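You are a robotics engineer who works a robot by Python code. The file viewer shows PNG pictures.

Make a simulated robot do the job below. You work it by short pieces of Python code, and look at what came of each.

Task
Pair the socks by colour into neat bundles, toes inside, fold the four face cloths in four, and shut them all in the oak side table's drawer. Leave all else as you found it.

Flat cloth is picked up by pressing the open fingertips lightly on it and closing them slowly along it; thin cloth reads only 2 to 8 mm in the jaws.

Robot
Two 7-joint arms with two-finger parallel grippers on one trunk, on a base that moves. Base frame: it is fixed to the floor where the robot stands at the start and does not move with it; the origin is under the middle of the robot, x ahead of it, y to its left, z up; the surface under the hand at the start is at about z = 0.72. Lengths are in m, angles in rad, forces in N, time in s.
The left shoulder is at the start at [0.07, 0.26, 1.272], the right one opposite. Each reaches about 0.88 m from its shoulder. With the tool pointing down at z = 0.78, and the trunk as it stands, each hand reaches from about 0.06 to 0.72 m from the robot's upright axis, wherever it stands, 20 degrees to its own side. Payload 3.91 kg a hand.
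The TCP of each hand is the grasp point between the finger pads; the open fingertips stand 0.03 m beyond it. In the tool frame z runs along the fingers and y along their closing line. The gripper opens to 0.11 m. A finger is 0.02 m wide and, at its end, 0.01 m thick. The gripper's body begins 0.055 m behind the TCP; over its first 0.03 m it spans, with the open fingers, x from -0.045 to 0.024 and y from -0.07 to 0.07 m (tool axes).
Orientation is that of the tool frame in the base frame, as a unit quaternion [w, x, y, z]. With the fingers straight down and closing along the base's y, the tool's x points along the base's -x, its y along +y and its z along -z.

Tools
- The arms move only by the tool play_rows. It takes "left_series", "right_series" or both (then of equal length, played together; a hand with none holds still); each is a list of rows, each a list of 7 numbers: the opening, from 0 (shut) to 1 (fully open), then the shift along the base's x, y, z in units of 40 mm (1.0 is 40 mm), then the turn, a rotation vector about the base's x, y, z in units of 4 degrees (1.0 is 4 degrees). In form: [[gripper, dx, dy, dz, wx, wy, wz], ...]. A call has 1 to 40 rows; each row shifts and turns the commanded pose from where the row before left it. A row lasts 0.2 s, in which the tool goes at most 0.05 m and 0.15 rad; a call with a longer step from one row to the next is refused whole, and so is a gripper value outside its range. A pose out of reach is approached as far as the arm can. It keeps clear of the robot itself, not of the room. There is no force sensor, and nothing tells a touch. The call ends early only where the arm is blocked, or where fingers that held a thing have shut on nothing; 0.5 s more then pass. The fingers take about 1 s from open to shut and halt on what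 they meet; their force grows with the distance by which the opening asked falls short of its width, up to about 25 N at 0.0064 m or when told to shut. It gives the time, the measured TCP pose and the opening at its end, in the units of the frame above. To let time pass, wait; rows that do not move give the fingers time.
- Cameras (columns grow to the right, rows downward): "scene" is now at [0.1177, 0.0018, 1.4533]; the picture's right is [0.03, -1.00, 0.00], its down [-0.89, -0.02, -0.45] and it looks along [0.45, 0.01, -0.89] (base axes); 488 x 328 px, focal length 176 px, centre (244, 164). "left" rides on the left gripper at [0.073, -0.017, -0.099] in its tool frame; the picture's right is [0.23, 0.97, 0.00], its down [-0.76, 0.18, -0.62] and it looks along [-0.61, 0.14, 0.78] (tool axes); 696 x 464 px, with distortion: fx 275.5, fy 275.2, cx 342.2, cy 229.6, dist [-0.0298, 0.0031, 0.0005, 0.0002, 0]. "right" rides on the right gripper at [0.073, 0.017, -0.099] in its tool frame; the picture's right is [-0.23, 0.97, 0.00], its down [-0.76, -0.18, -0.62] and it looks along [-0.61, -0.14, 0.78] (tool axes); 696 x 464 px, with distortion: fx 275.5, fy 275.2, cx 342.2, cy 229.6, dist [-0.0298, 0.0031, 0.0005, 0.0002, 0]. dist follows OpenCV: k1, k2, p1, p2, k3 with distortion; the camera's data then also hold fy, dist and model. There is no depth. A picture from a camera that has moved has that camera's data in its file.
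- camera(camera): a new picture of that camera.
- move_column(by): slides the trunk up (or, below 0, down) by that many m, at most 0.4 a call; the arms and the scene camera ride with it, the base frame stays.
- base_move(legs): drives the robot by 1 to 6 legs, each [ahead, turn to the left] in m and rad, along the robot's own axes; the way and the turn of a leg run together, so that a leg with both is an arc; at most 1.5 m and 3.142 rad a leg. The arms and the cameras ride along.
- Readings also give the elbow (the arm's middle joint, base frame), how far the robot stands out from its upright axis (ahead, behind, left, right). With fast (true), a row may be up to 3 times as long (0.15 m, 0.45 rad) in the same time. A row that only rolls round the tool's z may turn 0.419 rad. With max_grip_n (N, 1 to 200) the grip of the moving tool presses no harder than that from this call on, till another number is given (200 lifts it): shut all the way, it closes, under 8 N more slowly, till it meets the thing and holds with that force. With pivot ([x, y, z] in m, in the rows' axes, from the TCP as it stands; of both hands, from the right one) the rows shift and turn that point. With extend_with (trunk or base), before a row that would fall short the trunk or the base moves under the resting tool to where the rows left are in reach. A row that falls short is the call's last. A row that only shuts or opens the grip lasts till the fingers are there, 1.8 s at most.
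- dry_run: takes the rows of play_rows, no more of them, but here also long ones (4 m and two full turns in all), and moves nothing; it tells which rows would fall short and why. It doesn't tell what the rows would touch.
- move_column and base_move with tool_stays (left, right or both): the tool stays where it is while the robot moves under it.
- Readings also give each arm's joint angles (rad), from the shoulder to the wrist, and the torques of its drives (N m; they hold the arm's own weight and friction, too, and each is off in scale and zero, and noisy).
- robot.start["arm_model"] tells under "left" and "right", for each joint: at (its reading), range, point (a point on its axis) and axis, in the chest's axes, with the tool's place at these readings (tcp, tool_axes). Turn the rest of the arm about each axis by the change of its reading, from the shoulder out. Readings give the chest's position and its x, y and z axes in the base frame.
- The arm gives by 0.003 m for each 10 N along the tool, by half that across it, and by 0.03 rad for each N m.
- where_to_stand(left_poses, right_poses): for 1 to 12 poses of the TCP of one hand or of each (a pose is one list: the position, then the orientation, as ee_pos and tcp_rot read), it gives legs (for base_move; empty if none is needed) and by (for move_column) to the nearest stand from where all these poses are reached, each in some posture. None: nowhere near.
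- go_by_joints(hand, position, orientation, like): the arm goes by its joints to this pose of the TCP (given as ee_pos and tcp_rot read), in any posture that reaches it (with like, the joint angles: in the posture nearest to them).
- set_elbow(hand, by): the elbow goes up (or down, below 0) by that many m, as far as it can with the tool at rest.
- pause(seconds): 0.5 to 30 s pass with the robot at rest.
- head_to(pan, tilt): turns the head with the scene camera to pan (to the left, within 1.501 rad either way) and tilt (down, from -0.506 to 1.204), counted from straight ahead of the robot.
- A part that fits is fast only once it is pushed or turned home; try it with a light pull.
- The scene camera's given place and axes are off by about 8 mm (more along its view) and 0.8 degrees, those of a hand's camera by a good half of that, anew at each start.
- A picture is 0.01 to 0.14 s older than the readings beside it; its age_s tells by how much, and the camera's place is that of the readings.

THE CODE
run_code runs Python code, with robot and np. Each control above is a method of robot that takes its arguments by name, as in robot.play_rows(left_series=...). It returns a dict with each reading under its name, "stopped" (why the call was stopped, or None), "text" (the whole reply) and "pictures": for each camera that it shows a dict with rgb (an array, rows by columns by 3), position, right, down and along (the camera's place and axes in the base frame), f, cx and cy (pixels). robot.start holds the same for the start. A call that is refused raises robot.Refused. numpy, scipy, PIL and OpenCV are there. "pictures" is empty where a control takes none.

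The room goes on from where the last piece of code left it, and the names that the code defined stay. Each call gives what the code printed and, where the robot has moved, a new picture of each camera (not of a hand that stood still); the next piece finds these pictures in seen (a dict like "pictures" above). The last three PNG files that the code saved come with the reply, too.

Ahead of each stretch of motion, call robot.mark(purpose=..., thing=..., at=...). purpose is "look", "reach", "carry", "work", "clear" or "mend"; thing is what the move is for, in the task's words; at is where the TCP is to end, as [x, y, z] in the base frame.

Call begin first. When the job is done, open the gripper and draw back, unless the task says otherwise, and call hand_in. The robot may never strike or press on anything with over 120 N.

Request:
begin()

```text
The code runs in /workdir/runs/start0.
t: 0.0
left_ee_pos: [0.3091, 0.2324, 0.7483]
left_tcp_rot: [0.0, 0.0, 1.0, 0.0]
left_finger_gap: 0.1099
left_joint angles: [-0.255, 0.063, -0.159, 2.059, 0.086, -1.799, 0.087]
left_joint torques: [3.61, 0.01, 0.49, 6.91, 0.0, -0.06, -0.02]
left_elbow: [0.004, 0.279, 0.899]
right_ee_pos: [0.502, -0.1186, 0.7779]
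right_tcp_rot: [0.0, 0.0, 1.0, 0.0]
right_finger_gap: 0.1099
right_joint angles: [1.133, 0.246, -1.637, 1.325, -1.29, -0.367, 2.611]
right_joint torques: [19.46, 0.93, 7.77, 3.35, 0.02, -0.24, -0.08]
right_elbow: [0.408, -0.322, 1.112]
trunk travel left (down, up): [-0.782, 0.158]
robot x, y, heading: [0.0015, 0.0031, -0.002]
stands out: [0.59, 0.28, 0.33, 0.39]
chest position: [0.0002, -0.0, 1.2724]
chest axes: [[1.0, 0.0, -0.0001], [0.0, 1.0, 0.0], [0.0001, 0.0, 1.0]]
head pan, tilt: [0.026, 1.105]
at 0 s; pictures: scene, right, left
```

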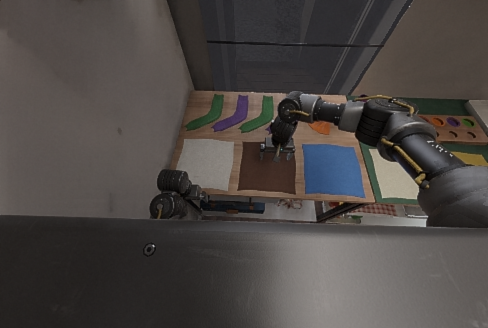

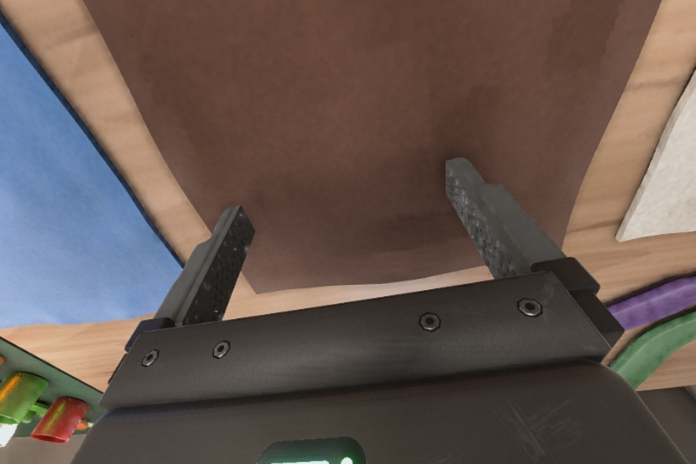

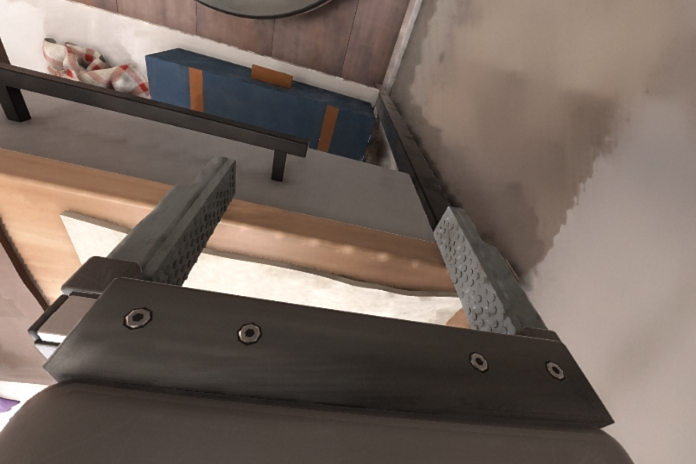

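```python
from PIL import Image
import cv2, json
s=robot.start
print(s.keys())
for k,v in s['pictures'].items():
    print(k,{a:(b if a!='rgb' else b.shape) for a,b in v.items()})
print(s['arm_model'])
im=Image.fromarray(s['pictures']['scene']['rgb']); im.resize((1464,984),Image.LANCZOS).save('a.png')
```

```text
dict_keys(['stopped', 'text', 't', 'left_ee_pos', 'left_tcp_rot', 'left_finger_gap', 'left_joint angles', 'left_joint torques', 'left_elbow', 'right_ee_pos', 'right_tcp_rot', 'right_finger_gap', 'right_joint angles', 'right_joint torques', 'right_elbow', 'trunk travel left (down, up)', 'robot x, y, heading', 'stands out', 'chest position', 'chest axes', 'head pan, tilt', 'pictures', 'arm_model'])
scene {'position': array([0.1177, 0.0018, 1.4533]), 'right': array([ 0.0262, -0.9997,  0.    ]), 'down': array([-0.893 , -0.0234, -0.4494]), 'along': array([ 0.4492,  0.0118, -0.8933]), 'f': 175.8, 'cx': 244.0, 'cy': 164.0, 'age_s': 0.081, 'rgb': (328, 488, 3)}
right {'position': array([ 0.4297, -0.101 ,  0.8776]), 'right': array([ 0.2273,  0.9738, -0.0016]), 'down': array([ 0.7621, -0.1768,  0.6228]), 'along': array([ 0.6062, -0.1428, -0.7824]), 'f': 275.5, 'cx': 342.2, 'cy': 229.6, 'fy': 275.2, 'dist': array([-0.0298,  0.0031,  0.0005,  0.0002,  0.    ]), 'model': 'radial', 'age_s': 0.108, 'rgb': (464, 696, 3)}
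left {'position': array([0.2358, 0.2151, 0.8464]), 'right': array([-0.2276,  0.9738, -0.0012]), 'down': array([0.7619, 0.1789, 0.6225]), 'along': array([ 0.6064,  0.1407, -0.7827]), 'f': 275.5, 'cx': 342.2, 'cy': 229.6, 'fy': 275.2, 'dist': array([-0.0298,  0.0031,  0.0005,  0.0002,  0.    ]), 'model': 'radial', 'age_s': 0.096, 'rgb': (464, 696, 3)}
{'left': {'at': [-0.25517, 0.06213, -0.15935, 2.05931, 0.08535, -1.79874, 0.08692], 'range': [[-1.15192, 2.96706], [-0.40143, 2.56563], [-2.56563, 2.56563], [0.03491, 2.51327], [-1.46608, 1.46608], [-2.00713, 2.00713], [-3.00197, 3.00197]], 'point': [[0.0698, 0.1878, 0.0001], [0.0698, 0.2601, 0.0001], [0.0412, 0.2672, -0.1095], [0.0041, 0.2787, -0.3734], [0.2338, 0.2389, -0.3514], [0.309, 0.2324, -0.3339], [0.309, 0.2324, -0.3889]], 'axis': [[0.0, -1.0, 0.0], [0.9676, 0.0, -0.2523], [0.2519, -0.0621, 0.9658], [-0.169, -0.9854, -0.0193], [-0.2248, 0.0195, 0.9742], [-0.0865, -0.9962, -0.0001], [0.0003, -0.0001, 1.0]], 'slides': [False, False, False, False, False, False, False], 'tcp': [0.309, 0.2324, -0.5239], 'tool_axes': [[-1.0, -0.0003, 0.0003], [-0.0003, 1.0, 0.0001], [-0.0003, 0.0001, -1.0]]}, 'right': {'at': [1.13272, 0.24539, -1.63782, 1.32401, -1.28997, -0.36687, 2.61154], 'range': [[-1.15192, 2.96706], [-0.40143, 2.56563], [-2.56563, 2.56563], [0.03491, 2.51327], [-1.46608, 1.46608], [-2.00713, 2.00713], [-3.00197, 3.00197]], 'point': [[0.0698, -0.1878, 0.0001], [0.0698, -0.2602, 0.0001], [0.1696, -0.2877, -0.0466], [0.4082, -0.3221, -0.1607], [0.526, -0.1327, -0.2319], [0.5019, -0.1186, -0.3043], [0.5019, -0.1186, -0.3593]], 'axis': [[0.0, -1.0, 0.0], [-0.4242, 0.0, -0.9056], [0.8785, -0.2429, -0.4115], [0.4379, 0.0649, 0.8967], [0.8051, -0.4721, -0.359], [0.5056, 0.8627, -0.0004], [-0.0006, -0.0001, -1.0]], 'slides':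 [False, False, False, False, False, False, False], 'tcp': [0.5018, -0.1187, -0.4943], 'tool_axes': [[-1.0, 0.0, 0.0006], [0.0, 1.0, -0.0001], [-0.0006, -0.0001, -1.0]]}}
at 0 s; pictures: a.png
```

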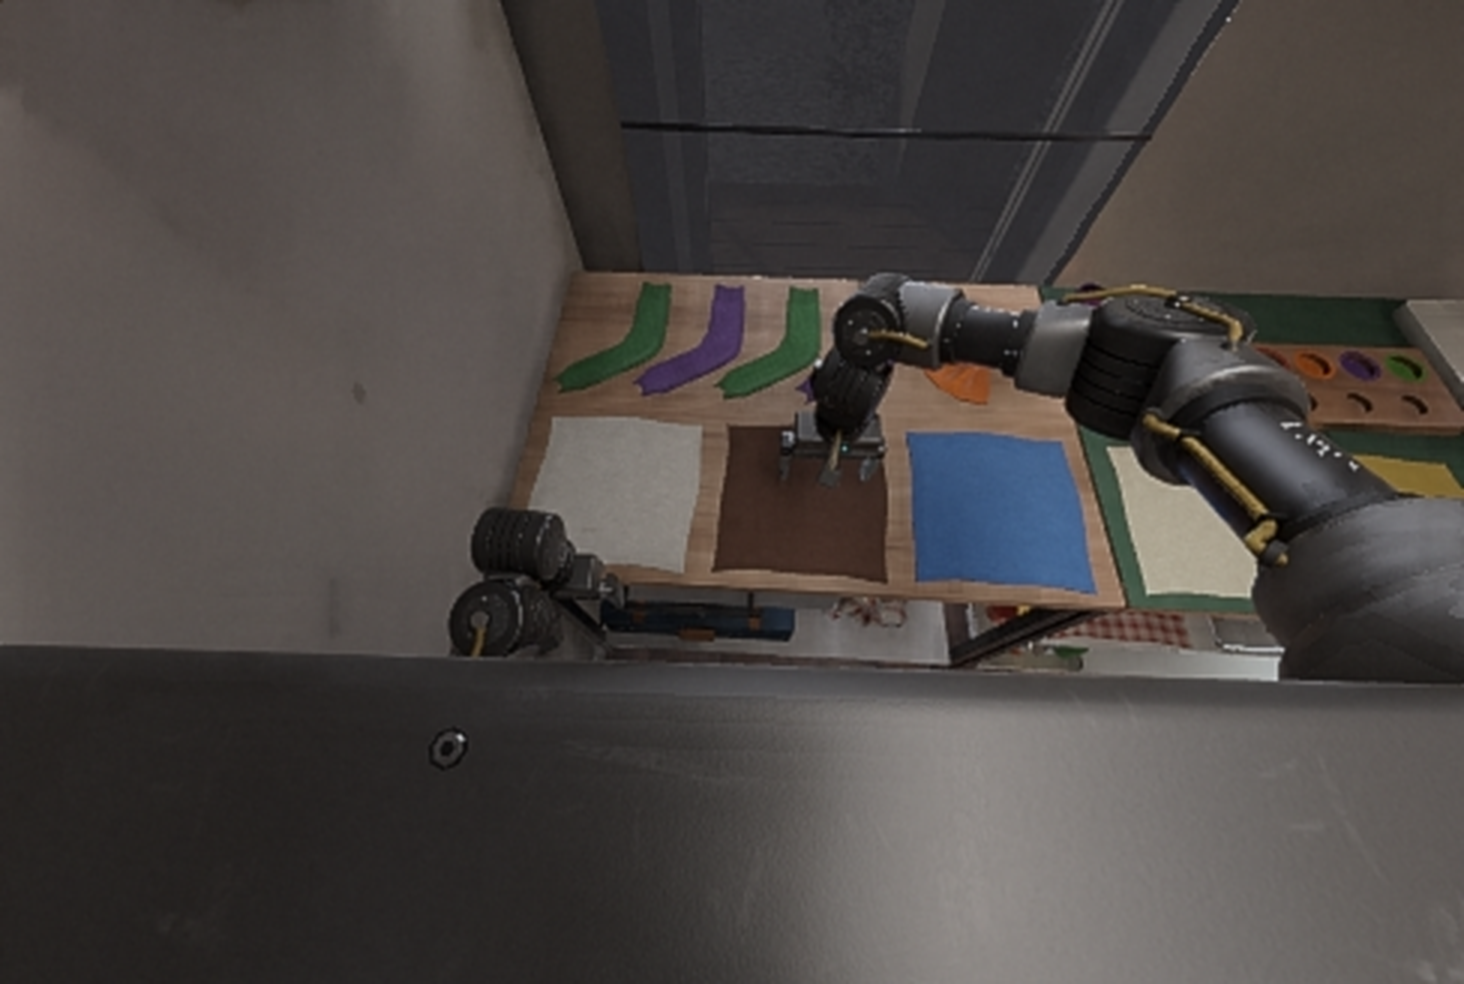

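```python
robot.mark(purpose="look",thing="face cloths and socks",at=[0.502,-0.1186,0.7779])
r=robot.head_to(pan=-0.75,tilt=0.85)
print(r['text'])
p=robot.camera(camera='scene')['pictures']['scene']
P_right=p
Image.fromarray(p['rgb']).resize((1464,984),Image.LANCZOS).save('a.png')
```

```text
t: 1.5
left_ee_pos: [0.3092, 0.2324, 0.7483]
left_tcp_rot: [0.0, 0.0, 1.0, 0.0]
left_finger_gap: 0.1099
left_joint angles: [-0.255, 0.063, -0.159, 2.059, 0.086, -1.799, 0.087]
left_joint torques: [3.57, -0.11, 0.45, 6.81, 0.03, -0.01, -0.04]
left_elbow: [0.004, 0.279, 0.899]
right_ee_pos: [0.502, -0.1186, 0.7779]
right_tcp_rot: [-0.001, 0.0, 1.0, 0.0]
right_finger_gap: 0.1099
right_joint angles: [1.133, 0.246, -1.637, 1.325, -1.29, -0.367, 2.611]
right_joint torques: [19.35, 0.93, 7.96, 3.37, 0.02, -0.29, -0.05]
right_elbow: [0.408, -0.322, 1.112]
trunk travel left (down, up): [-0.782, 0.158]
robot x, y, heading: [0.0015, 0.0031, -0.002]
stands out: [0.59, 0.28, 0.33, 0.39]
chest position: [0.0002, -0.0, 1.2724]
chest axes: [[1.0, 0.0, -0.0001], [0.0, 1.0, 0.0], [0.0001, 0.0, 1.0]]
head pan, tilt: [-0.749, 0.85]
at 2 s; pictures: scene, a.png
```

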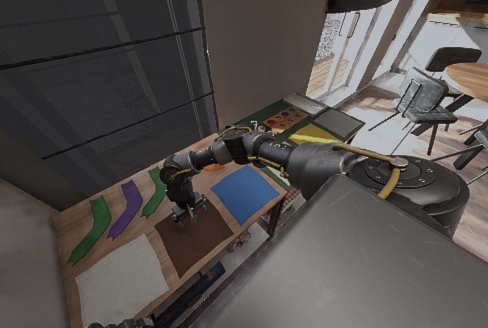

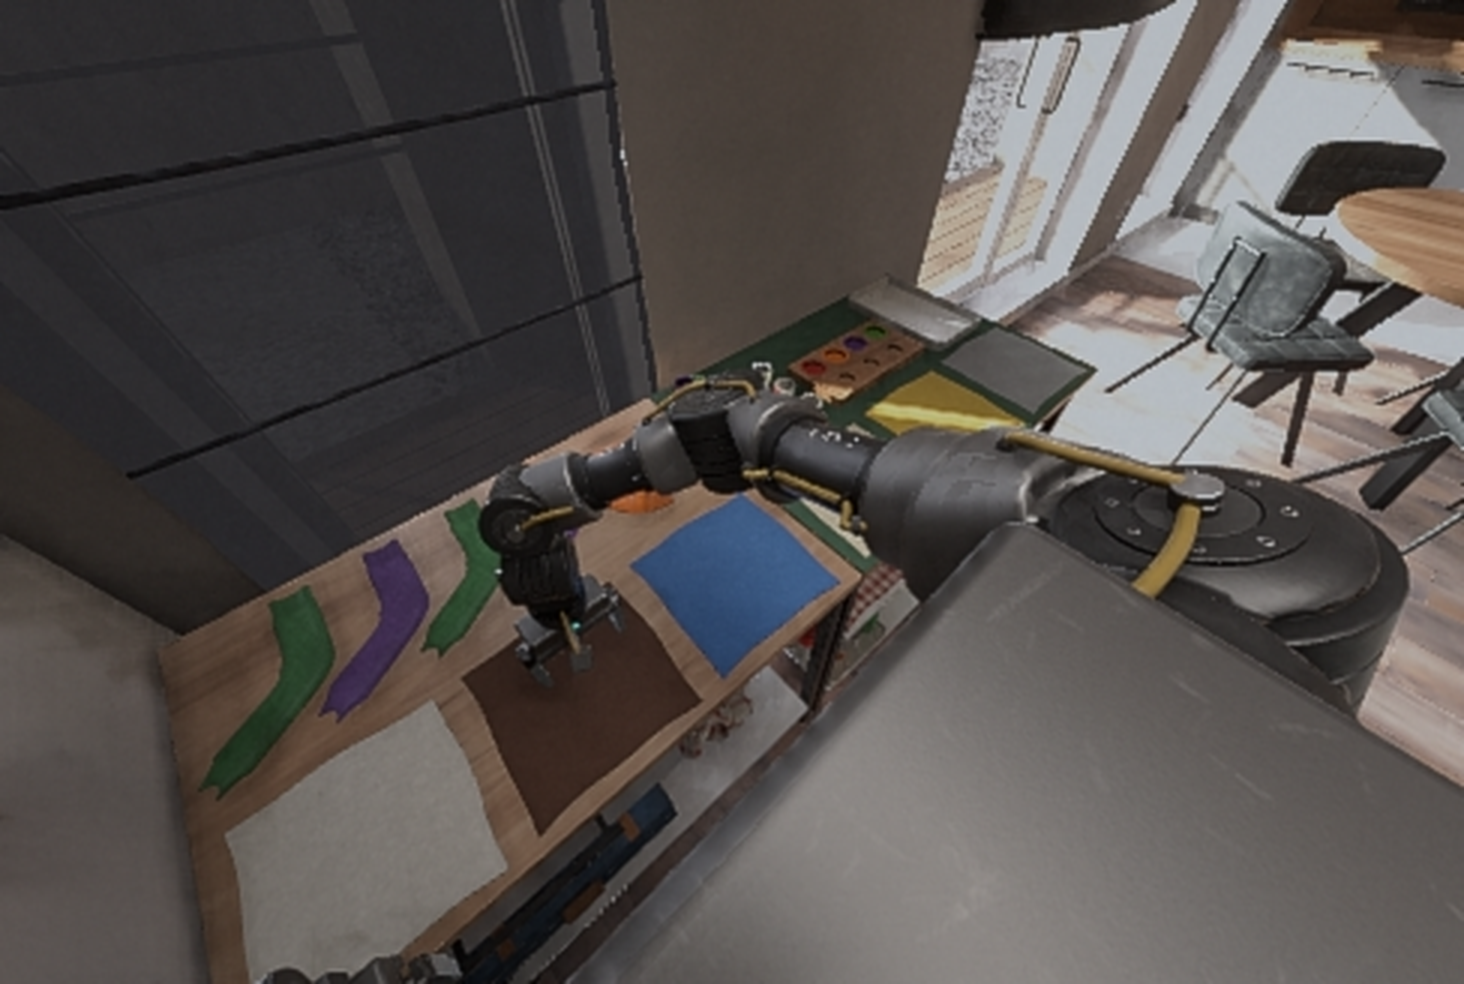

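```python
from scipy.spatial.transform import Rotation as Rot
def proj(p,X):
    X=np.atleast_2d(np.asarray(X,float))
    d=X-p['position']
    z=d@p['along']; x=d@p['right']/z; y=d@p['down']/z
    if 'dist' in p:
        k1,k2,p1,p2,k3=p['dist']; r2=x*x+y*y
        rad=1+k1*r2+k2*r2**2+k3*r2**3
        x,y=x*rad+2*p1*x*y+p2*(r2+2*x*x), y*rad+p1*(r2+2*y*y)+2*p2*x*y
    u=p['cx']+p['f']*x; v=p['cy']+p.get('fy',p['f'])*y
    u=np.where(z>0.005,u,-1e4)
    return np.stack([u,v],-1)
def ray(p,u,v):
    x=(u-p['cx'])/p['f']; y=(v-p['cy'])/p.get('fy',p['f'])
    if 'dist' in p:
        K=np.array([[p['f'],0,p['cx']],[0,p['fy'],p['cy']],[0,0,1]])
        x,y=cv2.undistortPoints(np.array([[[u,v]]],float),K,np.array(p['dist']))[0,0]
    d=p['along']+x*p['right']+y*p['down']
    return d/np.linalg.norm(d)
def bp(p,u,v,z=0.72):
    d=ray(p,u,v); return p['position']+d*(z-p['position'][2])/d[2]
def ortho(p,x0,x1,y0,y1,z=0.72,res=0.001,grid=0.05,name=None,gain=1.0):
    # up = +x, left = +y
    xs=np.arange(x1,x0,-res); ys=np.arange(y1,y0,-res)
    Y,X=np.meshgrid(ys,xs)
    uv=proj(p,np.stack([X.ravel(),Y.ravel(),np.full(X.size,z)],-1)).astype(np.float32)
    o=cv2.remap(p['rgb'],uv[:,0].reshape(X.shape),uv[:,1].reshape(X.shape),cv2.INTER_CUBIC)
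    o=np.clip(o.astype(float)*gain,0,255).astype(np.uint8)
    if grid:
        o2=o.copy()
        for gx in np.arange(np.ceil(x0/grid)*grid,x1,grid):
            i=int(round((x1-gx)/res)); cv2.line(o2,(0,i),(o.shape[1],i),(255,255,255),1)
        for gy in np.arange(np.ceil(y0/grid)*grid,y1,grid):
            j=int(round((y1-gy)/res)); cv2.line(o2,(j,0),(j,o.shape[0]),(255,255,255),1)
        o=cv2.addWeighted(o,0.75,o2,0.25,0)
        for gx in np.arange(np.ceil(x0/grid)*grid,x1,grid):
            i=int(round((x1-gx)/res)); cv2.putText(o,'%.2f'%gx,(2,i-2),0,0.4,(255,255,0),1)
        for gy in np.arange(np.ceil(y0/grid)*grid,y1,grid):
            j=int(round((y1-gy)/res)); cv2.putText(o,'%.2f'%gy,(j+2,12),0,0.4,(255,255,0),1)
    if name: Image.fromarray(o).save(name)
    return o
def crop(p,u0,v0,u1,v1,k,name,gain=1.0):
    a=np.clip(p['rgb'][v0:v1,u0:u1].astype(float)*gain,0,255).astype(np.uint8)
    Image.fromarray(a).resize(((u1-u0)*k,(v1-v0)*k),Image.LANCZOS).save(name)
P0=s['pictures']['scene']
ortho(P0,0.25,1.05,-1.1,0.45,name='a.png',gain=1.4)
ortho(P_right,0.25,1.05,-1.6,-0.1,name='b.png',gain=1.4)
crop(P_right,210,80,380,200,8,'c.png',1.3)
```

```text
at 2 s; pictures: a.png, b.png, c.png
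```

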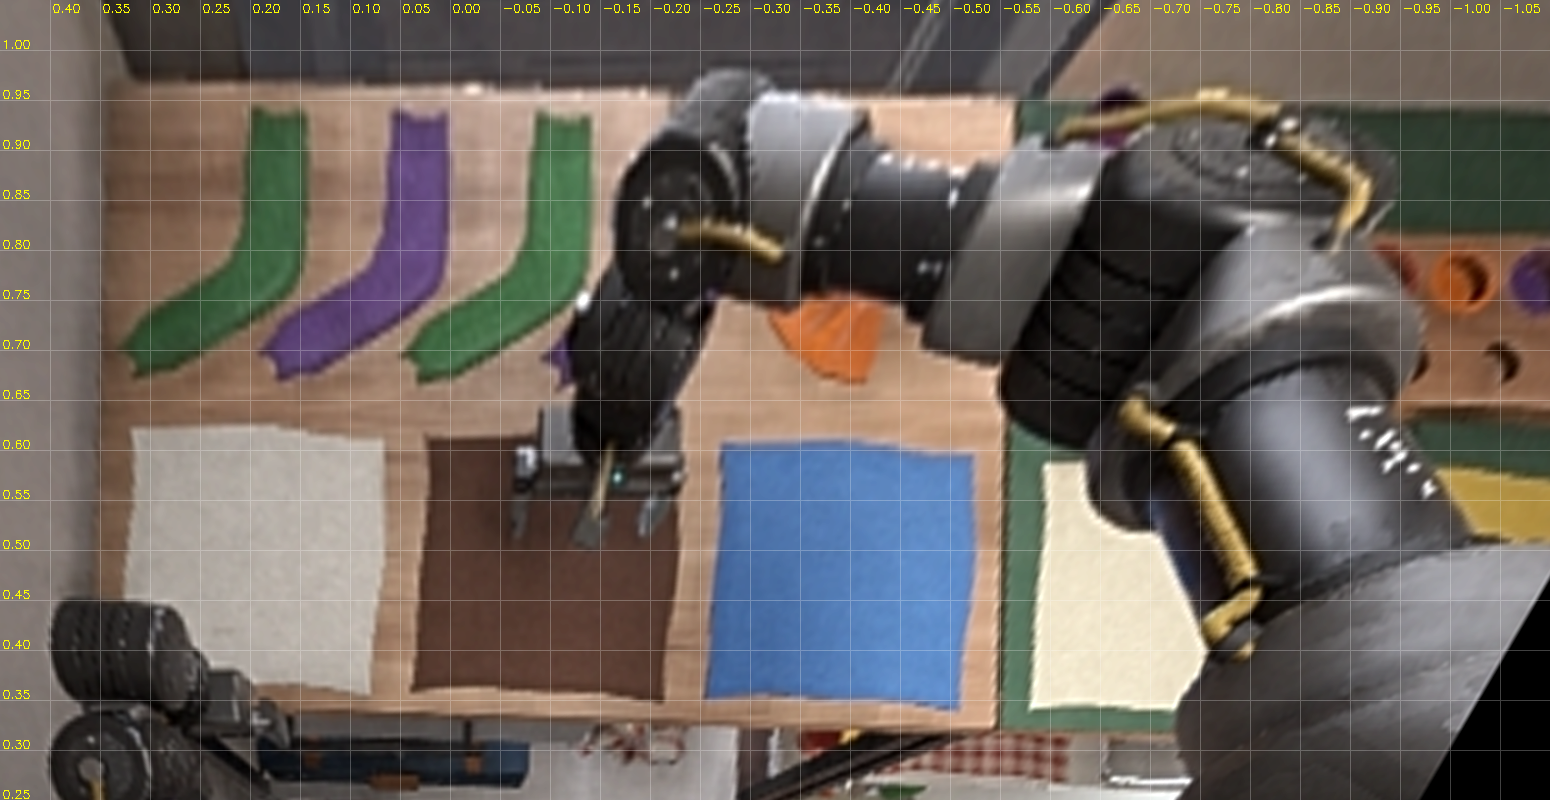

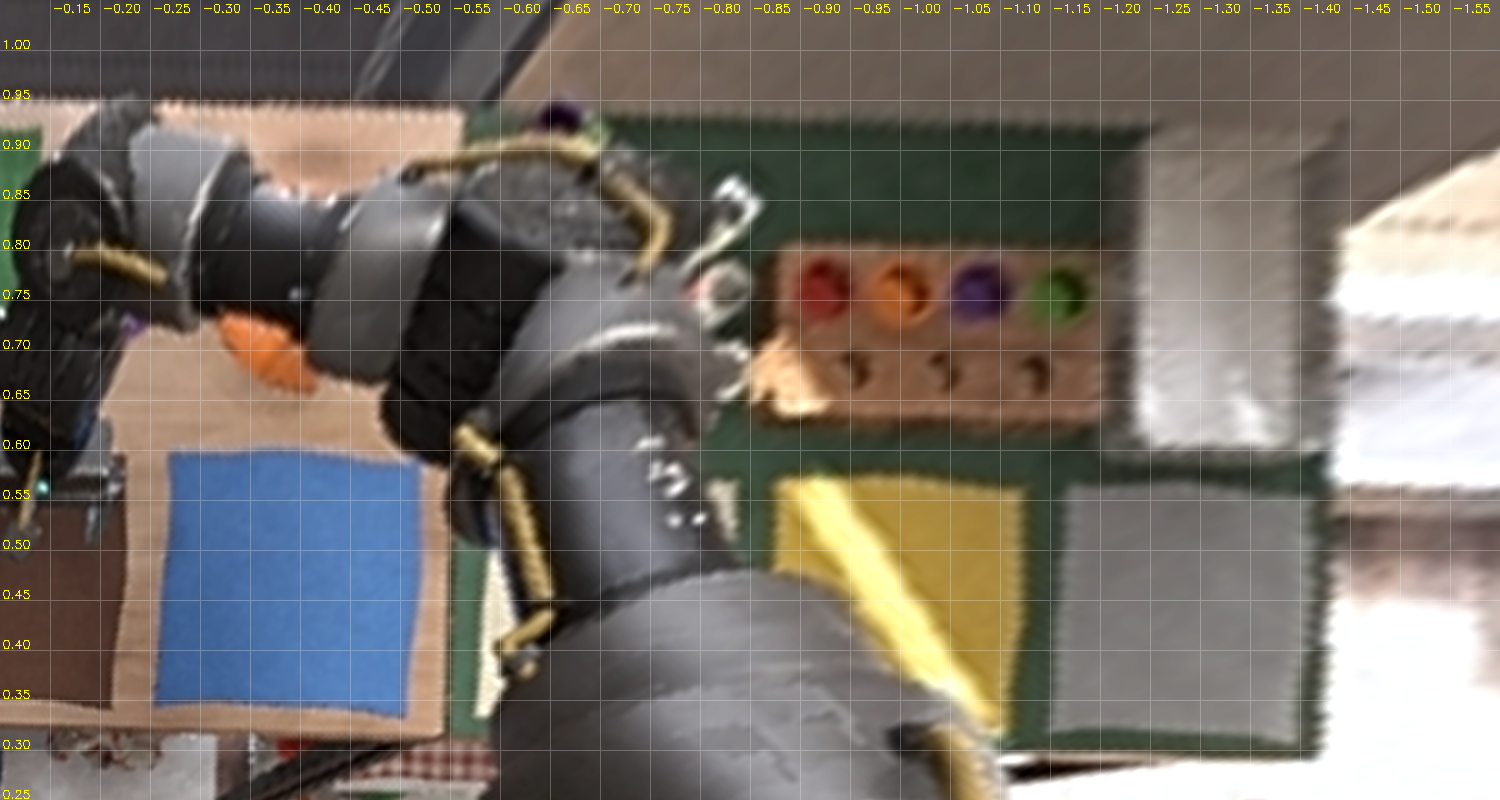

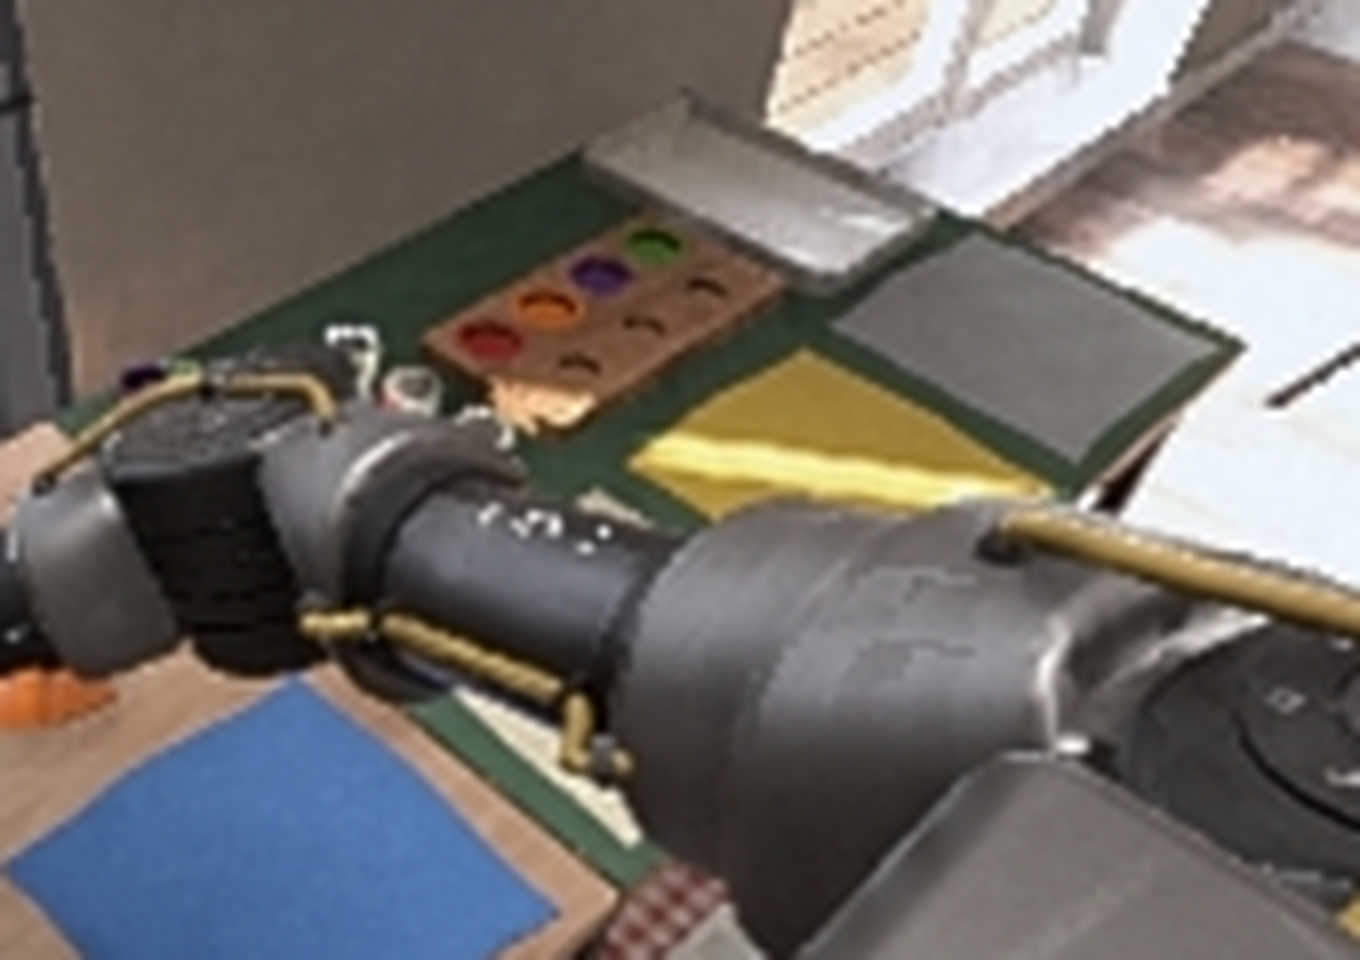

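```python
pr=s['pictures']['right']; pl=s['pictures']['left']
Image.fromarray(pr['rgb']).resize((1392,928),Image.LANCZOS).save('a.png')
Image.fromarray(pl['rgb']).resize((1392,928),Image.LANCZOS).save('b.png')
crop(P0,170,80,488,230,5,'c.png',1.4)
```

```text
at 2 s; pictures: a.png, b.png, c.png
```

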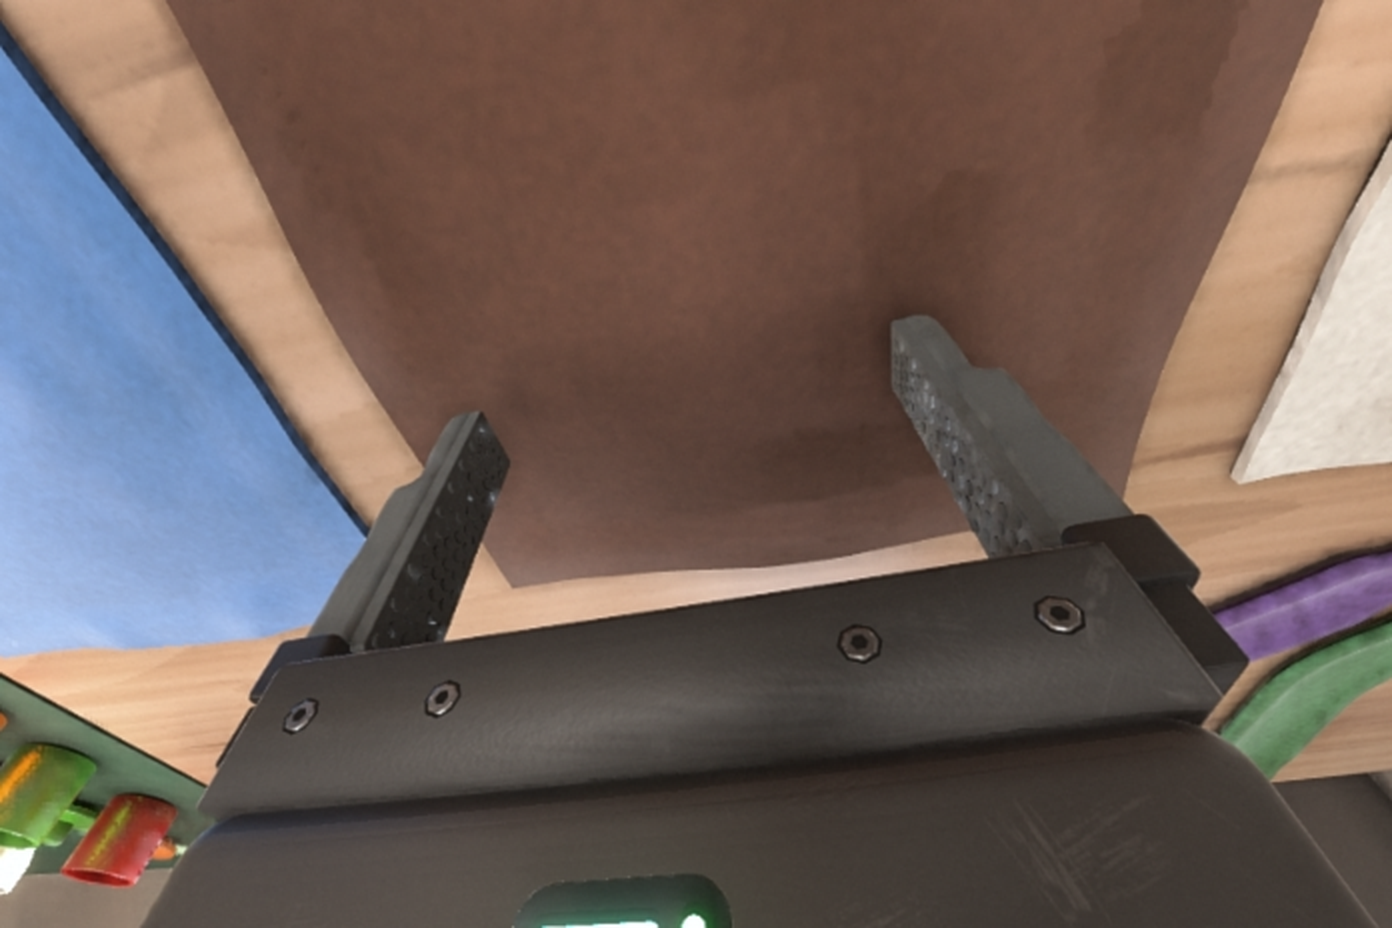

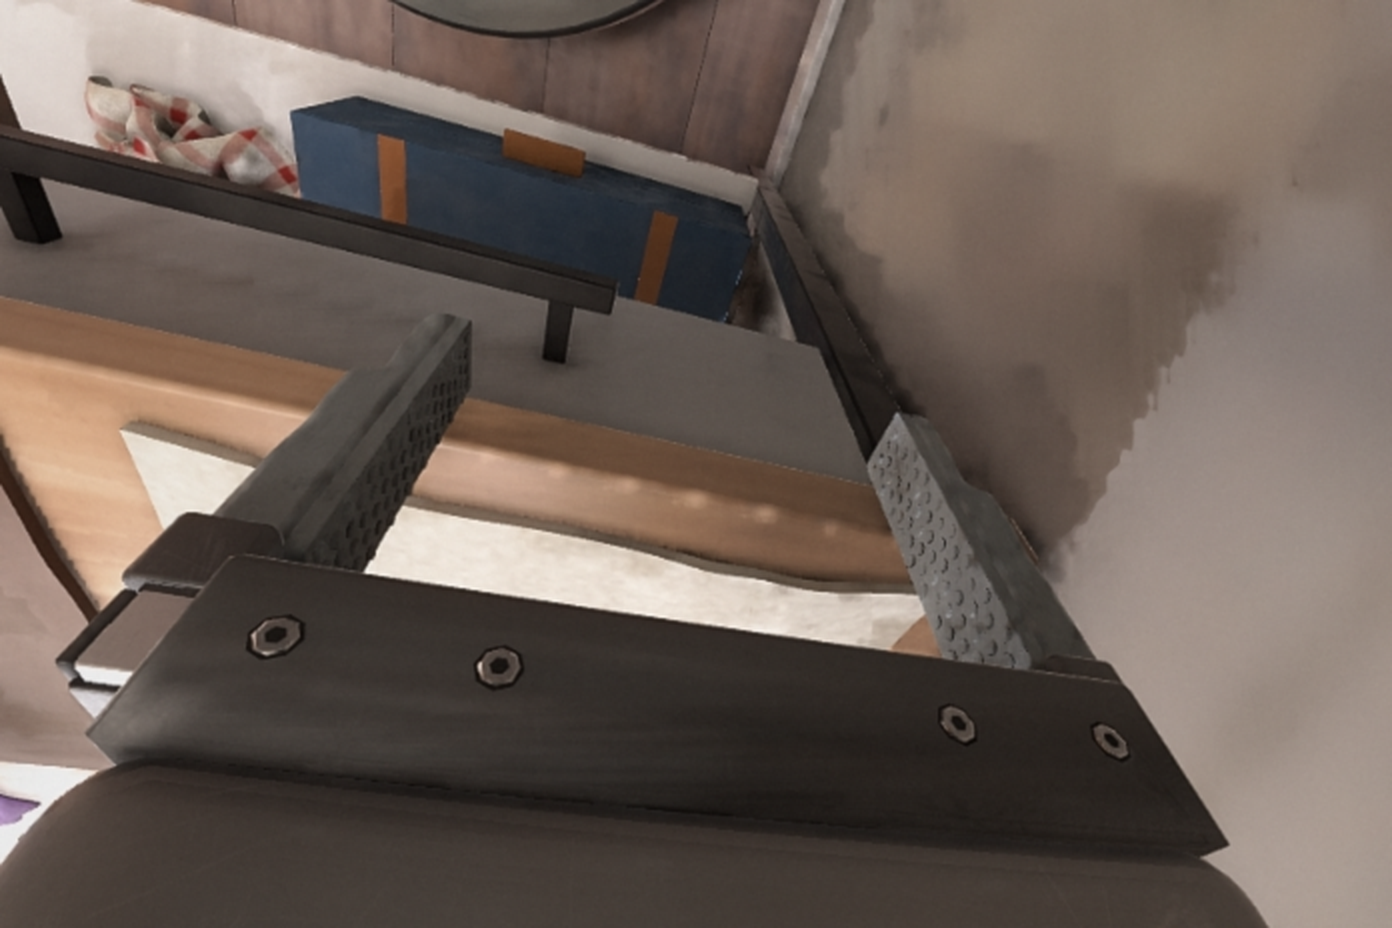

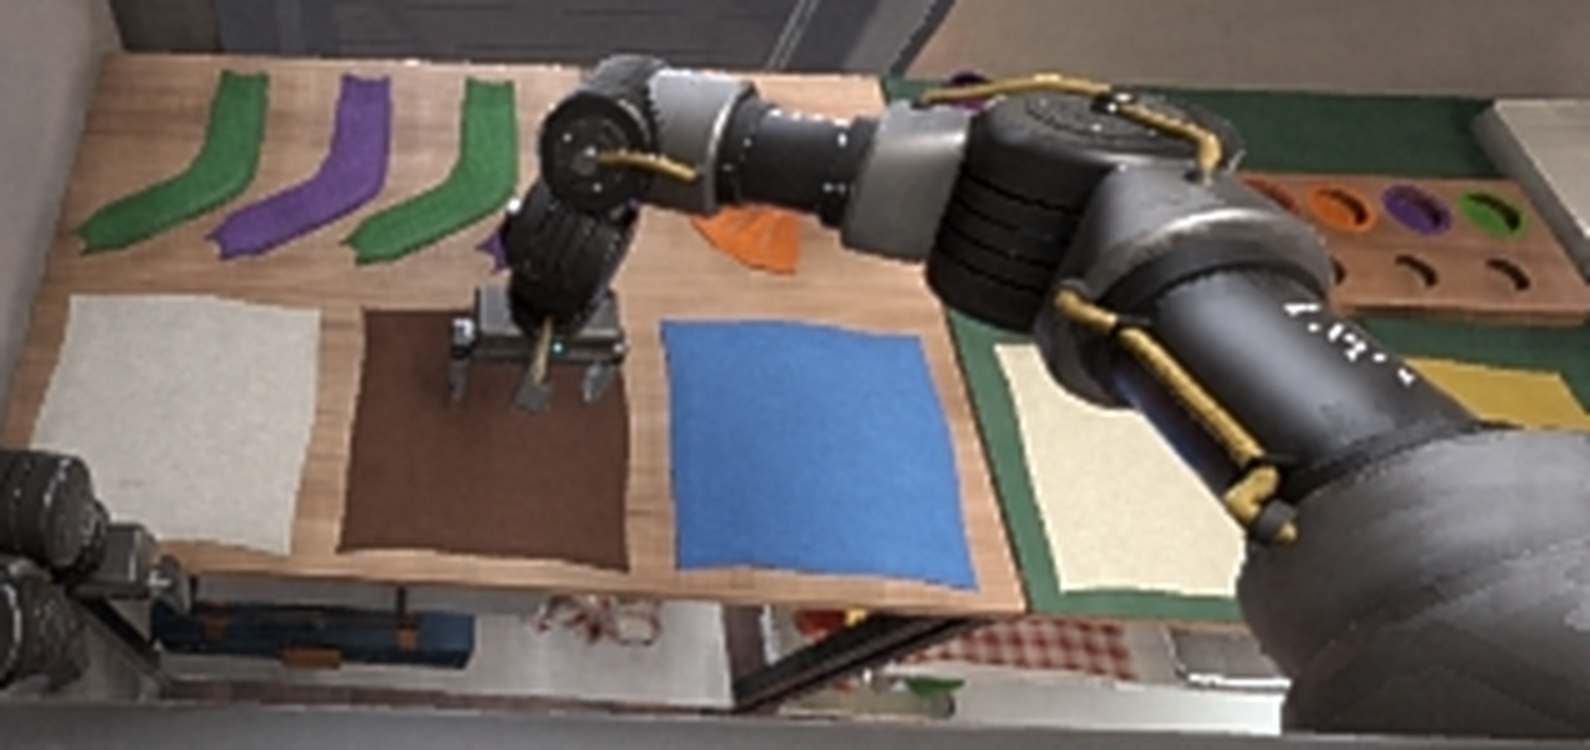

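```python
d=robot.dry_run(right_series=[[1,7,3,0,0,0,0]])
print(d)
print(robot.where_to_stand(right_poses=[[0.80,0.0,0.75,0,0,1,0]]))
print([m for m in dir(robot) if not m.startswith('_')])
```

```text
{'stopped': None, 'text': 'right hand would fall short: row 1 (row 1: joint 3 at its end (1 is at the shoulder); short by 0.167 m and 0.0 rad; no clear posture reaches the last pose from here; it does with the base 0.2 m ahead and 0.0 to the left and the trunk moved by -0.15; with extend_with the robot looks for a place from which the rows are in reach)', 'right hand would fall short': 'row 1 (row 1: joint 3 at its end (1 is at the shoulder); short by 0.167 m and 0.0 rad; no clear posture reaches the last pose from here; it does with the base 0.2 m ahead and 0.0 to the left and the trunk moved by -0.15; with extend_with the robot looks for a place from which the rows are in reach)', 'pictures': {}}
{'stopped': None, 'text': 'legs: [[0.0, 1.047]]\nby: -0.3', 'legs': [[0.0, 1.047]], 'by': -0.3, 'pictures': {}}
['Refused', 'start']
at 2 s; pictures: scene
```

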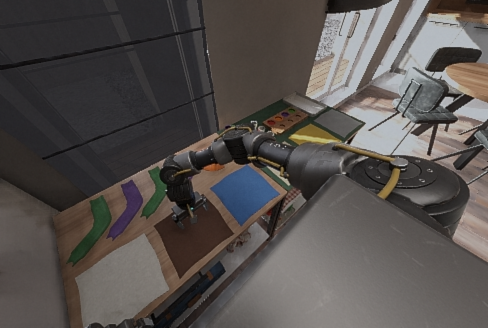

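```python
AM=s['arm_model']
def fk(hand,q):
    m=AM[hand]; T=np.eye(4); pts=[]; axs=[]
    for i in range(7):
        a=np.array(m['axis'][i]); a=a/np.linalg.norm(a); p=np.array(m['point'][i])
        pts.append(T[:3,:3]@p+T[:3,3]); axs.append(T[:3,:3]@a)
        R=Rot.from_rotvec(a*(q[i]-m['at'][i])).as_matrix()
        Ti=np.eye(4); Ti[:3,:3]=R; Ti[:3,3]=p-R@p
        T=T@Ti
    tcp=T[:3,:3]@np.array(m['tcp'])+T[:3,3]
    Rt=T[:3,:3]@np.array(m['tool_axes']).T
    return tcp,Rt,np.array(pts),np.array(axs)
for h in ['left','right']:
    t,R,p,a=fk(h,np.zeros(7)); print(h,t.round(3),'\n',R.round(2),'\n',p.round(3),'\n',a.round(2))
# base rim & shelf from left picture
for z in [0.1,0.2,0.3]:
    print(z,bp(pl,265,18,z).round(3), bp(pl,250,53,z).round(3))
print(bp(pl,310,150,0.64),bp(pl,278,180,0.64))
```

```text
left [ 0.07   0.26  -0.878] 
 [[-1.  0.  0.]
 [ 0.  1.  0.]
 [-0.  0. -1.]] 
 [[ 0.07   0.188  0.   ]
 [ 0.07   0.26   0.   ]
 [ 0.07   0.26  -0.113]
 [ 0.101  0.26  -0.378]
 [ 0.07   0.26  -0.61 ]
 [ 0.07   0.26  -0.688]
 [ 0.07   0.26  -0.743]] 
 [[ 0. -1.  0.]
 [ 1.  0.  0.]
 [-0. -0.  1.]
 [ 0. -1. -0.]
 [ 1.  0.  0.]
 [-0. -1. -0.]
 [-0. -0.  1.]]
right [ 0.07  -0.26  -0.878] 
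 [[-1. -0. -0.]
 [-0.  1.  0.]
 [ 0.  0. -1.]] 
 [[ 0.07  -0.188  0.   ]
 [ 0.07  -0.26   0.   ]
 [ 0.07  -0.26  -0.113]
 [ 0.101 -0.26  -0.378]
 [ 0.07  -0.26  -0.61 ]
 [ 0.07  -0.26  -0.688]
 [ 0.07  -0.26  -0.743]] 
 [[ 0. -1.  0.]
 [-1.  0. -0.]
 [ 0.  0. -1.]
 [-0. -1.  0.]
 [-1.  0.  0.]
 [-0. -1. -0.]
 [-0.  0. -1.]]
0.1 [0.279 0.052 0.1  ] [0.353 0.022 0.1  ]
0.2 [0.273 0.074 0.2  ] [0.337 0.048 0.2  ]
0.3 [0.267 0.095 0.3  ] [0.322 0.074 0.3  ]
[0.32407592 0.20965173 0.64      ] [0.35615081 0.18760145 0.64      ]
at 2 s; pictures: none, as the robot has not moved
```

```python
robot.mark(purpose="look",thing="socks",at=[0.502,-0.1186,0.7779])
r=robot.set_elbow(hand='right',by=-0.15)
print(r['text'])
P1=robot.camera(camera='scene')['pictures']['scene']
ortho(P1,0.25,1.05,-1.5,0.05,name='a.png',gain=1.4)
```

```text
t: 2.4
left_ee_pos: [0.3093, 0.2324, 0.7483]
left_tcp_rot: [0.0, 0.0, 1.0, 0.0]
left_finger_gap: 0.1099
left_joint angles: [-0.255, 0.061, -0.159, 2.061, 0.086, -1.799, 0.087]
left_joint torques: [3.9, 0.52, 0.27, 6.61, -0.03, 0.06, -0.05]
left_elbow: [0.004, 0.279, 0.899]
right_ee_pos: [0.5018, -0.1185, 0.7776]
right_tcp_rot: [-0.002, 0.0, 1.0, 0.0]
right_finger_gap: 0.1099
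right_joint angles: [0.99, 0.239, -1.339, 1.269, -1.459, -0.555, 2.501]
right_joint torques: [19.14, 0.24, 7.21, 4.15, 0.13, -0.33, -0.06]
right_elbow: [0.387, -0.32, 1.072]
right hand out of reach, approached as far as the arm can: row 1
trunk travel left (down, up): [-0.782, 0.158]
robot x, y, heading: [0.0015, 0.0031, -0.002]
stands out: [0.6, 0.28, 0.33, 0.4]
chest position: [0.0002, 0.0001, 1.272]
chest axes: [[1.0, 0.0, -0.0001], [0.0, 1.0, -0.0001], [0.0001, 0.0001, 1.0]]
head pan, tilt: [-0.75, 0.85]
at 2 s; pictures: scene, a.png
```

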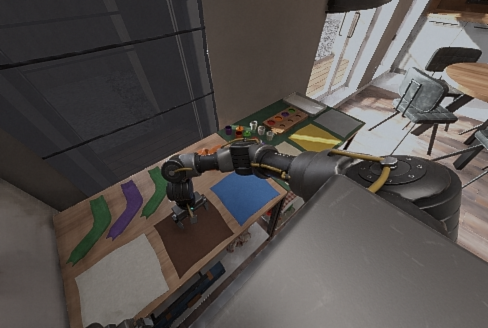

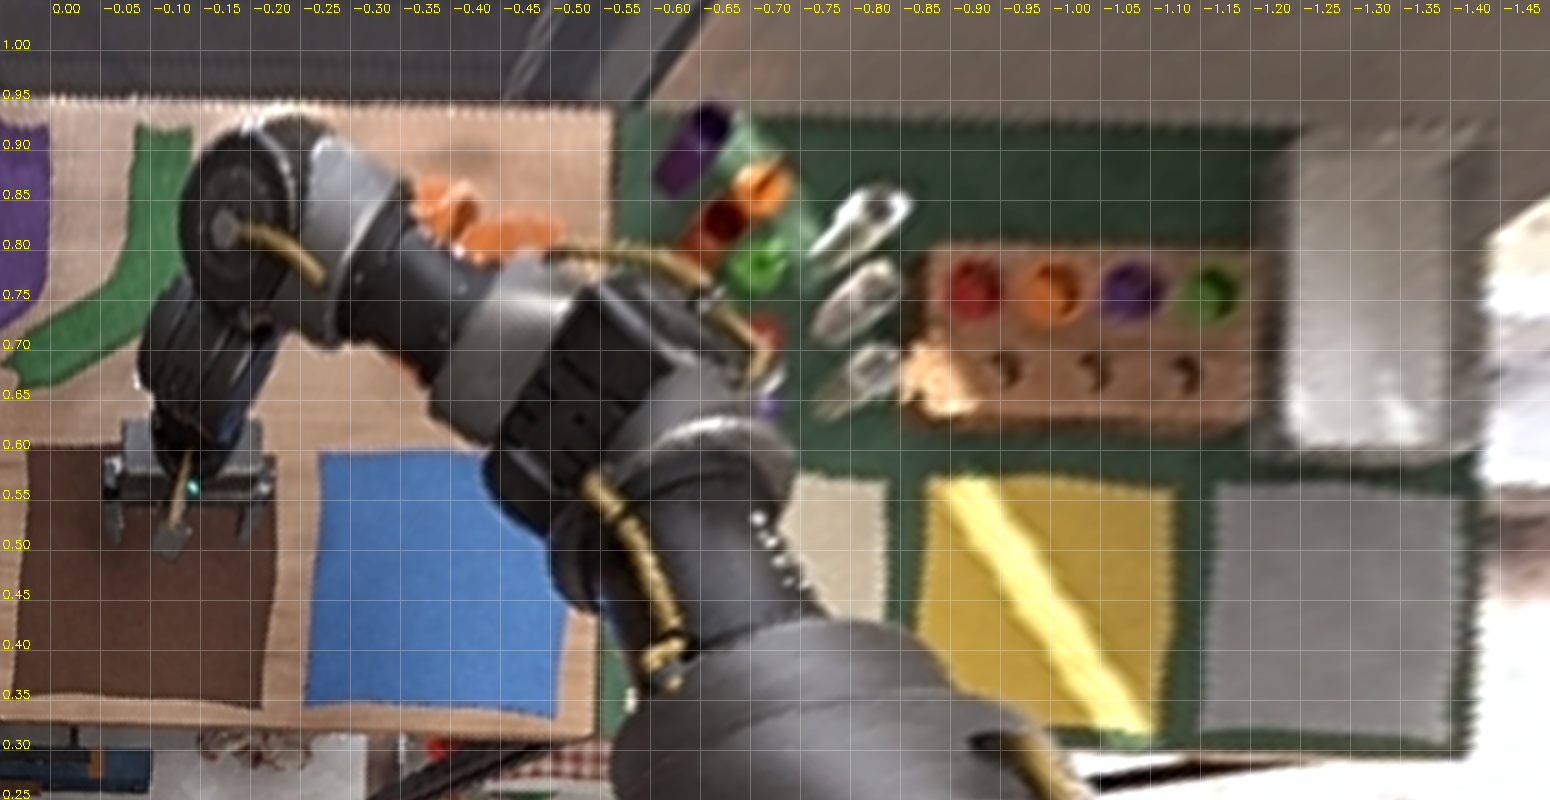

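```python
from scipy.spatial.transform import Slerp
from scipy.interpolate import PchipInterpolator, CubicSpline
from scipy.optimize import least_squares
R0=np.array([[-1,0,0],[0,1,0],[0,0,-1.]])
def rz(d): return Rot.from_euler('z',d,degrees=True).as_matrix()
def ry(d): return Rot.from_euler('y',d,degrees=True).as_matrix()
def rx(d): return Rot.from_euler('x',d,degrees=True).as_matrix()
def ori(yaw=0,pitch=0,roll=0):
    # yaw about z; pitch>0: fingers point away from the camera side; roll about the tool's x (horizontal) axis
    return rz(yaw)@rx(roll)@ry(-pitch)@R0
def q2R(q): return Rot.from_quat([q[1],q[2],q[3],q[0]]).as_matrix()
def R2q(R):
    q=Rot.from_matrix(R).as_quat(); return [float(q[3]),float(q[0]),float(q[1]),float(q[2])]
ST={'r':r}
def upd(r):
    ST['r']=r; return r
def cur(h):
    r=ST['r']; return np.array(r[h+'_ee_pos']),q2R(r[h+'_tcp_rot'])
GR={'left':1.0,'right':1.0}
def brief(r=None):
    r=r or ST['r']
    print('t',r['t'],'stopped',r['stopped'],'base',r['robot x, y, heading'],'chest z',r['chest position'][2])
    for h in ['left','right']:
        R=q2R(r[h+'_tcp_rot'])
        print(h,r[h+'_ee_pos'],'z',R[:,2].round(3),'y',R[:,1].round(3),'gap',r[h+'_finger_gap'],'\n   q',r[h+'_joint angles'],'tq',r[h+'_joint torques'],'elb',r[h+'_elbow'])
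    for l in r['text'].split('\n'):
        if any(w in l for w in ['reach','short','block','bump','stop','nothing','moved']): print('!!',l)
def path(h,wps,v=0.2,w=0.55,n=None,start=None,ease=True):
    """wps: list of (pos,R or None,grip or None). smooth path; returns samples"""
    p0,Rr=start if start else cur(h); P=[p0]; Rs=[Rr]; G=[GR[h]]
    for wp in wps:
        P.append(np.array(wp[0],float) if wp[0] is not None else P[-1])
        Rs.append(wp[1] if len(wp)>1 and wp[1] is not None else Rs[-1])
        G.append(wp[2] if len(wp)>2 and wp[2] is not None else G[-1])
    P=np.array(P); RR=Rot.from_matrix(np.array(Rs))
    T=[0]
    for i in range(1,len(P)):
        T.append(T[-1]+max(np.linalg.norm(P[i]-P[i-1])/v,(RR[i]*RR[i-1].inv()).magnitude()/w,0.02))
    T=np.array(T); f=PchipInterpolator(T,P); sl=Slerp(T,RR)
    N=n or max(2,int(np.ceil(T[-1]/0.2*(1.2 if ease else 1))))
    while True:
        u=np.arange(1,N+1)/N
        if ease:
            a=min(0.35,2.5/N); uu=np.linspace(0,1,1001); sp=np.minimum(1,np.minimum(uu,1-uu)/a+0.1); c=np.cumsum(sp); c=(c-c[0])/(c[-1]-c[0]); u=np.interp(u,uu,c)
        t=np.clip(u*T[-1],0,T[-1]); ps=f(t); rs=sl(t); gs=np.interp(t,T,G)
        dp=np.linalg.norm(np.diff(np.vstack([p0,ps]),axis=0),axis=1).max()
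        allr=Rot.concatenate([RR[0],rs]); dr=(allr[1:]*allr[:-1].inv()).magnitude().max()
        if dp<=0.049 and dr<=0.147: break
        N+=1
    return [(ps[i],rs[i].as_matrix(),float(gs[i])) for i in range(N)]
def torows(h,smp,start=None):
    p,R=start if start else cur(h); rows=[]
    for (q,Q,g) in smp:
        rv=Rot.from_matrix(Q@R.T).as_rotvec()
        rows.append([float(np.clip(g,0,1))]+[float(x) for x in (q-p)/0.04]+[float(x) for x in np.degrees(rv)/4]); p,R=q,Q
    return rows
def both(L,Rr,**k):
    n=max(len(path('left',L,**k)),len(path('right',Rr,**k)))
    return path('left',L,n=n,**k),path('right',Rr,n=n,**k)
def play(left=None,right=None,dry=False,**kw):
    a={}
    if left is not None: a['left_series']=torows('left',left)
    if right is not None: a['right_series']=torows('right',right)
    if dry:
        d=robot.dry_run(**a); print('dry:',[len(v) for v in a.values()],d['text']); return d
    r=upd(robot.play_rows(**a,**kw))
    for h,sm in (('left',left),('right',right)):
        if sm is not None:
            GR[h]=sm[-1][2]; p,R=cur(h)
            print(h,'err mm',((p-sm[-1][0])*1000).round(1),'deg',np.degrees(Rot.from_matrix(R@sm[-1][1].T).magnitude()).round(2))
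    return r
def cam(c): return robot.camera(camera=c)['pictures'][c]
def ik(h,pos,R,base,cz,q0=None,tries=12,seed=0):
    B=rz(np.degrees(base[2])); o=np.array([base[0],base[1],cz])
    pl_=B.T@(np.array(pos)-o); Rl=B.T@R
    rg=np.array(AM[h]['range']); rng=np.random.default_rng(seed); out=[]
    for k in range(tries):
        qi=np.clip(q0,rg[:,0]+.06,rg[:,1]-.06) if (q0 is not None and k==0) else rng.uniform(rg[:,0]+.1,rg[:,1]-.1)
        def res(q):
            t,Rt,_,_=fk(h,q); return np.r_[(t-pl_)*5,Rot.from_matrix(Rt@Rl.T).as_rotvec(),0.002*(q-qi)]
        so=least_squares(res,qi,bounds=(rg[:,0]+.05,rg[:,1]-.05),max_nfev=60)
        if np.linalg.norm(so.fun[:6])<0.003:
            _,_,pts,_=fk(h,so.x); out.append((so.x,(B@pts.T).T+o))
    return out
base=(0.03,-0.12,np.radians(-55))
for nm,pos in [('G1',(0.89,0.17,0.75)),('P2',(0.885,-0.255,0.75)),('hang',(0.77,0.22,1.03)),('hangP2',(0.77,-0.2,1.03)),('toeP2',(0.69,-0.12,0.75))]:
    o=ik('left',pos,ori(90),base,1.08,tries=8)
    print(nm,len(o))
    for q,pts in o[:4]: print('   ',q.round(2),pts[3].round(2))
```

```text
G1 5
    [ 1.98  1.21  2.52  0.8   0.38  0.88 -1.58] [0.65 0.08 1.1 ]
    [ 1.98  1.21  2.52  0.8   0.38  0.88 -1.58] [0.65 0.08 1.1 ]
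    [-1.09  1.84 -0.14  0.77 -0.51  0.87 -2.3 ] [0.64 0.1  1.1 ]
    [-1.05  1.87 -0.29  0.81 -0.34  0.88 -2.16] [0.64 0.1  1.11]
P2 1
    [ 1.2   0.68  0.09  0.2  -1.   -1.4   2.86] [ 0.64 -0.12  1.  ]
hang 5
    [-0.58  2.33 -1.93  1.17  1.4   0.74 -1.21] [0.6  0.04 1.29]
    [ 2.92  0.68  1.61  1.4   0.38  1.02 -1.82] [0.53 0.07 1.35]
    [-0.33  2.44 -1.64  1.36  0.71  0.98 -1.62] [0.55 0.06 1.34]
    [ 0.26  2.23 -0.85  1.2  -1.34  0.78 -2.83] [0.52 0.18 1.29]
hangP2 3
    [ 2.59  0.3   2.52  1.56  0.19  0.96 -1.13] [ 0.51 -0.13  1.37]
    [-0.59  2.34  0.44  1.36 -1.42  0.66 -1.94] [ 0.6  -0.02  1.29]
    [-0.5   2.49  0.08  1.46 -1.02  0.83 -1.76] [ 0.57 -0.04  1.33]
toeP2 4
    [ 2.11  0.44  2.52  1.95  0.33  0.13 -1.25] [ 0.6  -0.17  1.23]
    [-1.1   1.81  0.72  1.9  -1.17 -0.02 -1.66] [0.64 0.09 1.11]
    [ 1.29  1.39 -1.47  1.87 -1.42 -0.1  -1.71] [0.64 0.1  1.06]
    [ 1.55  1.39 -1.79  1.88 -1.34 -0.07 -1.7 ] [0.64 0.1  1.07]
at 2 s; pictures: none, as the robot has not moved
```

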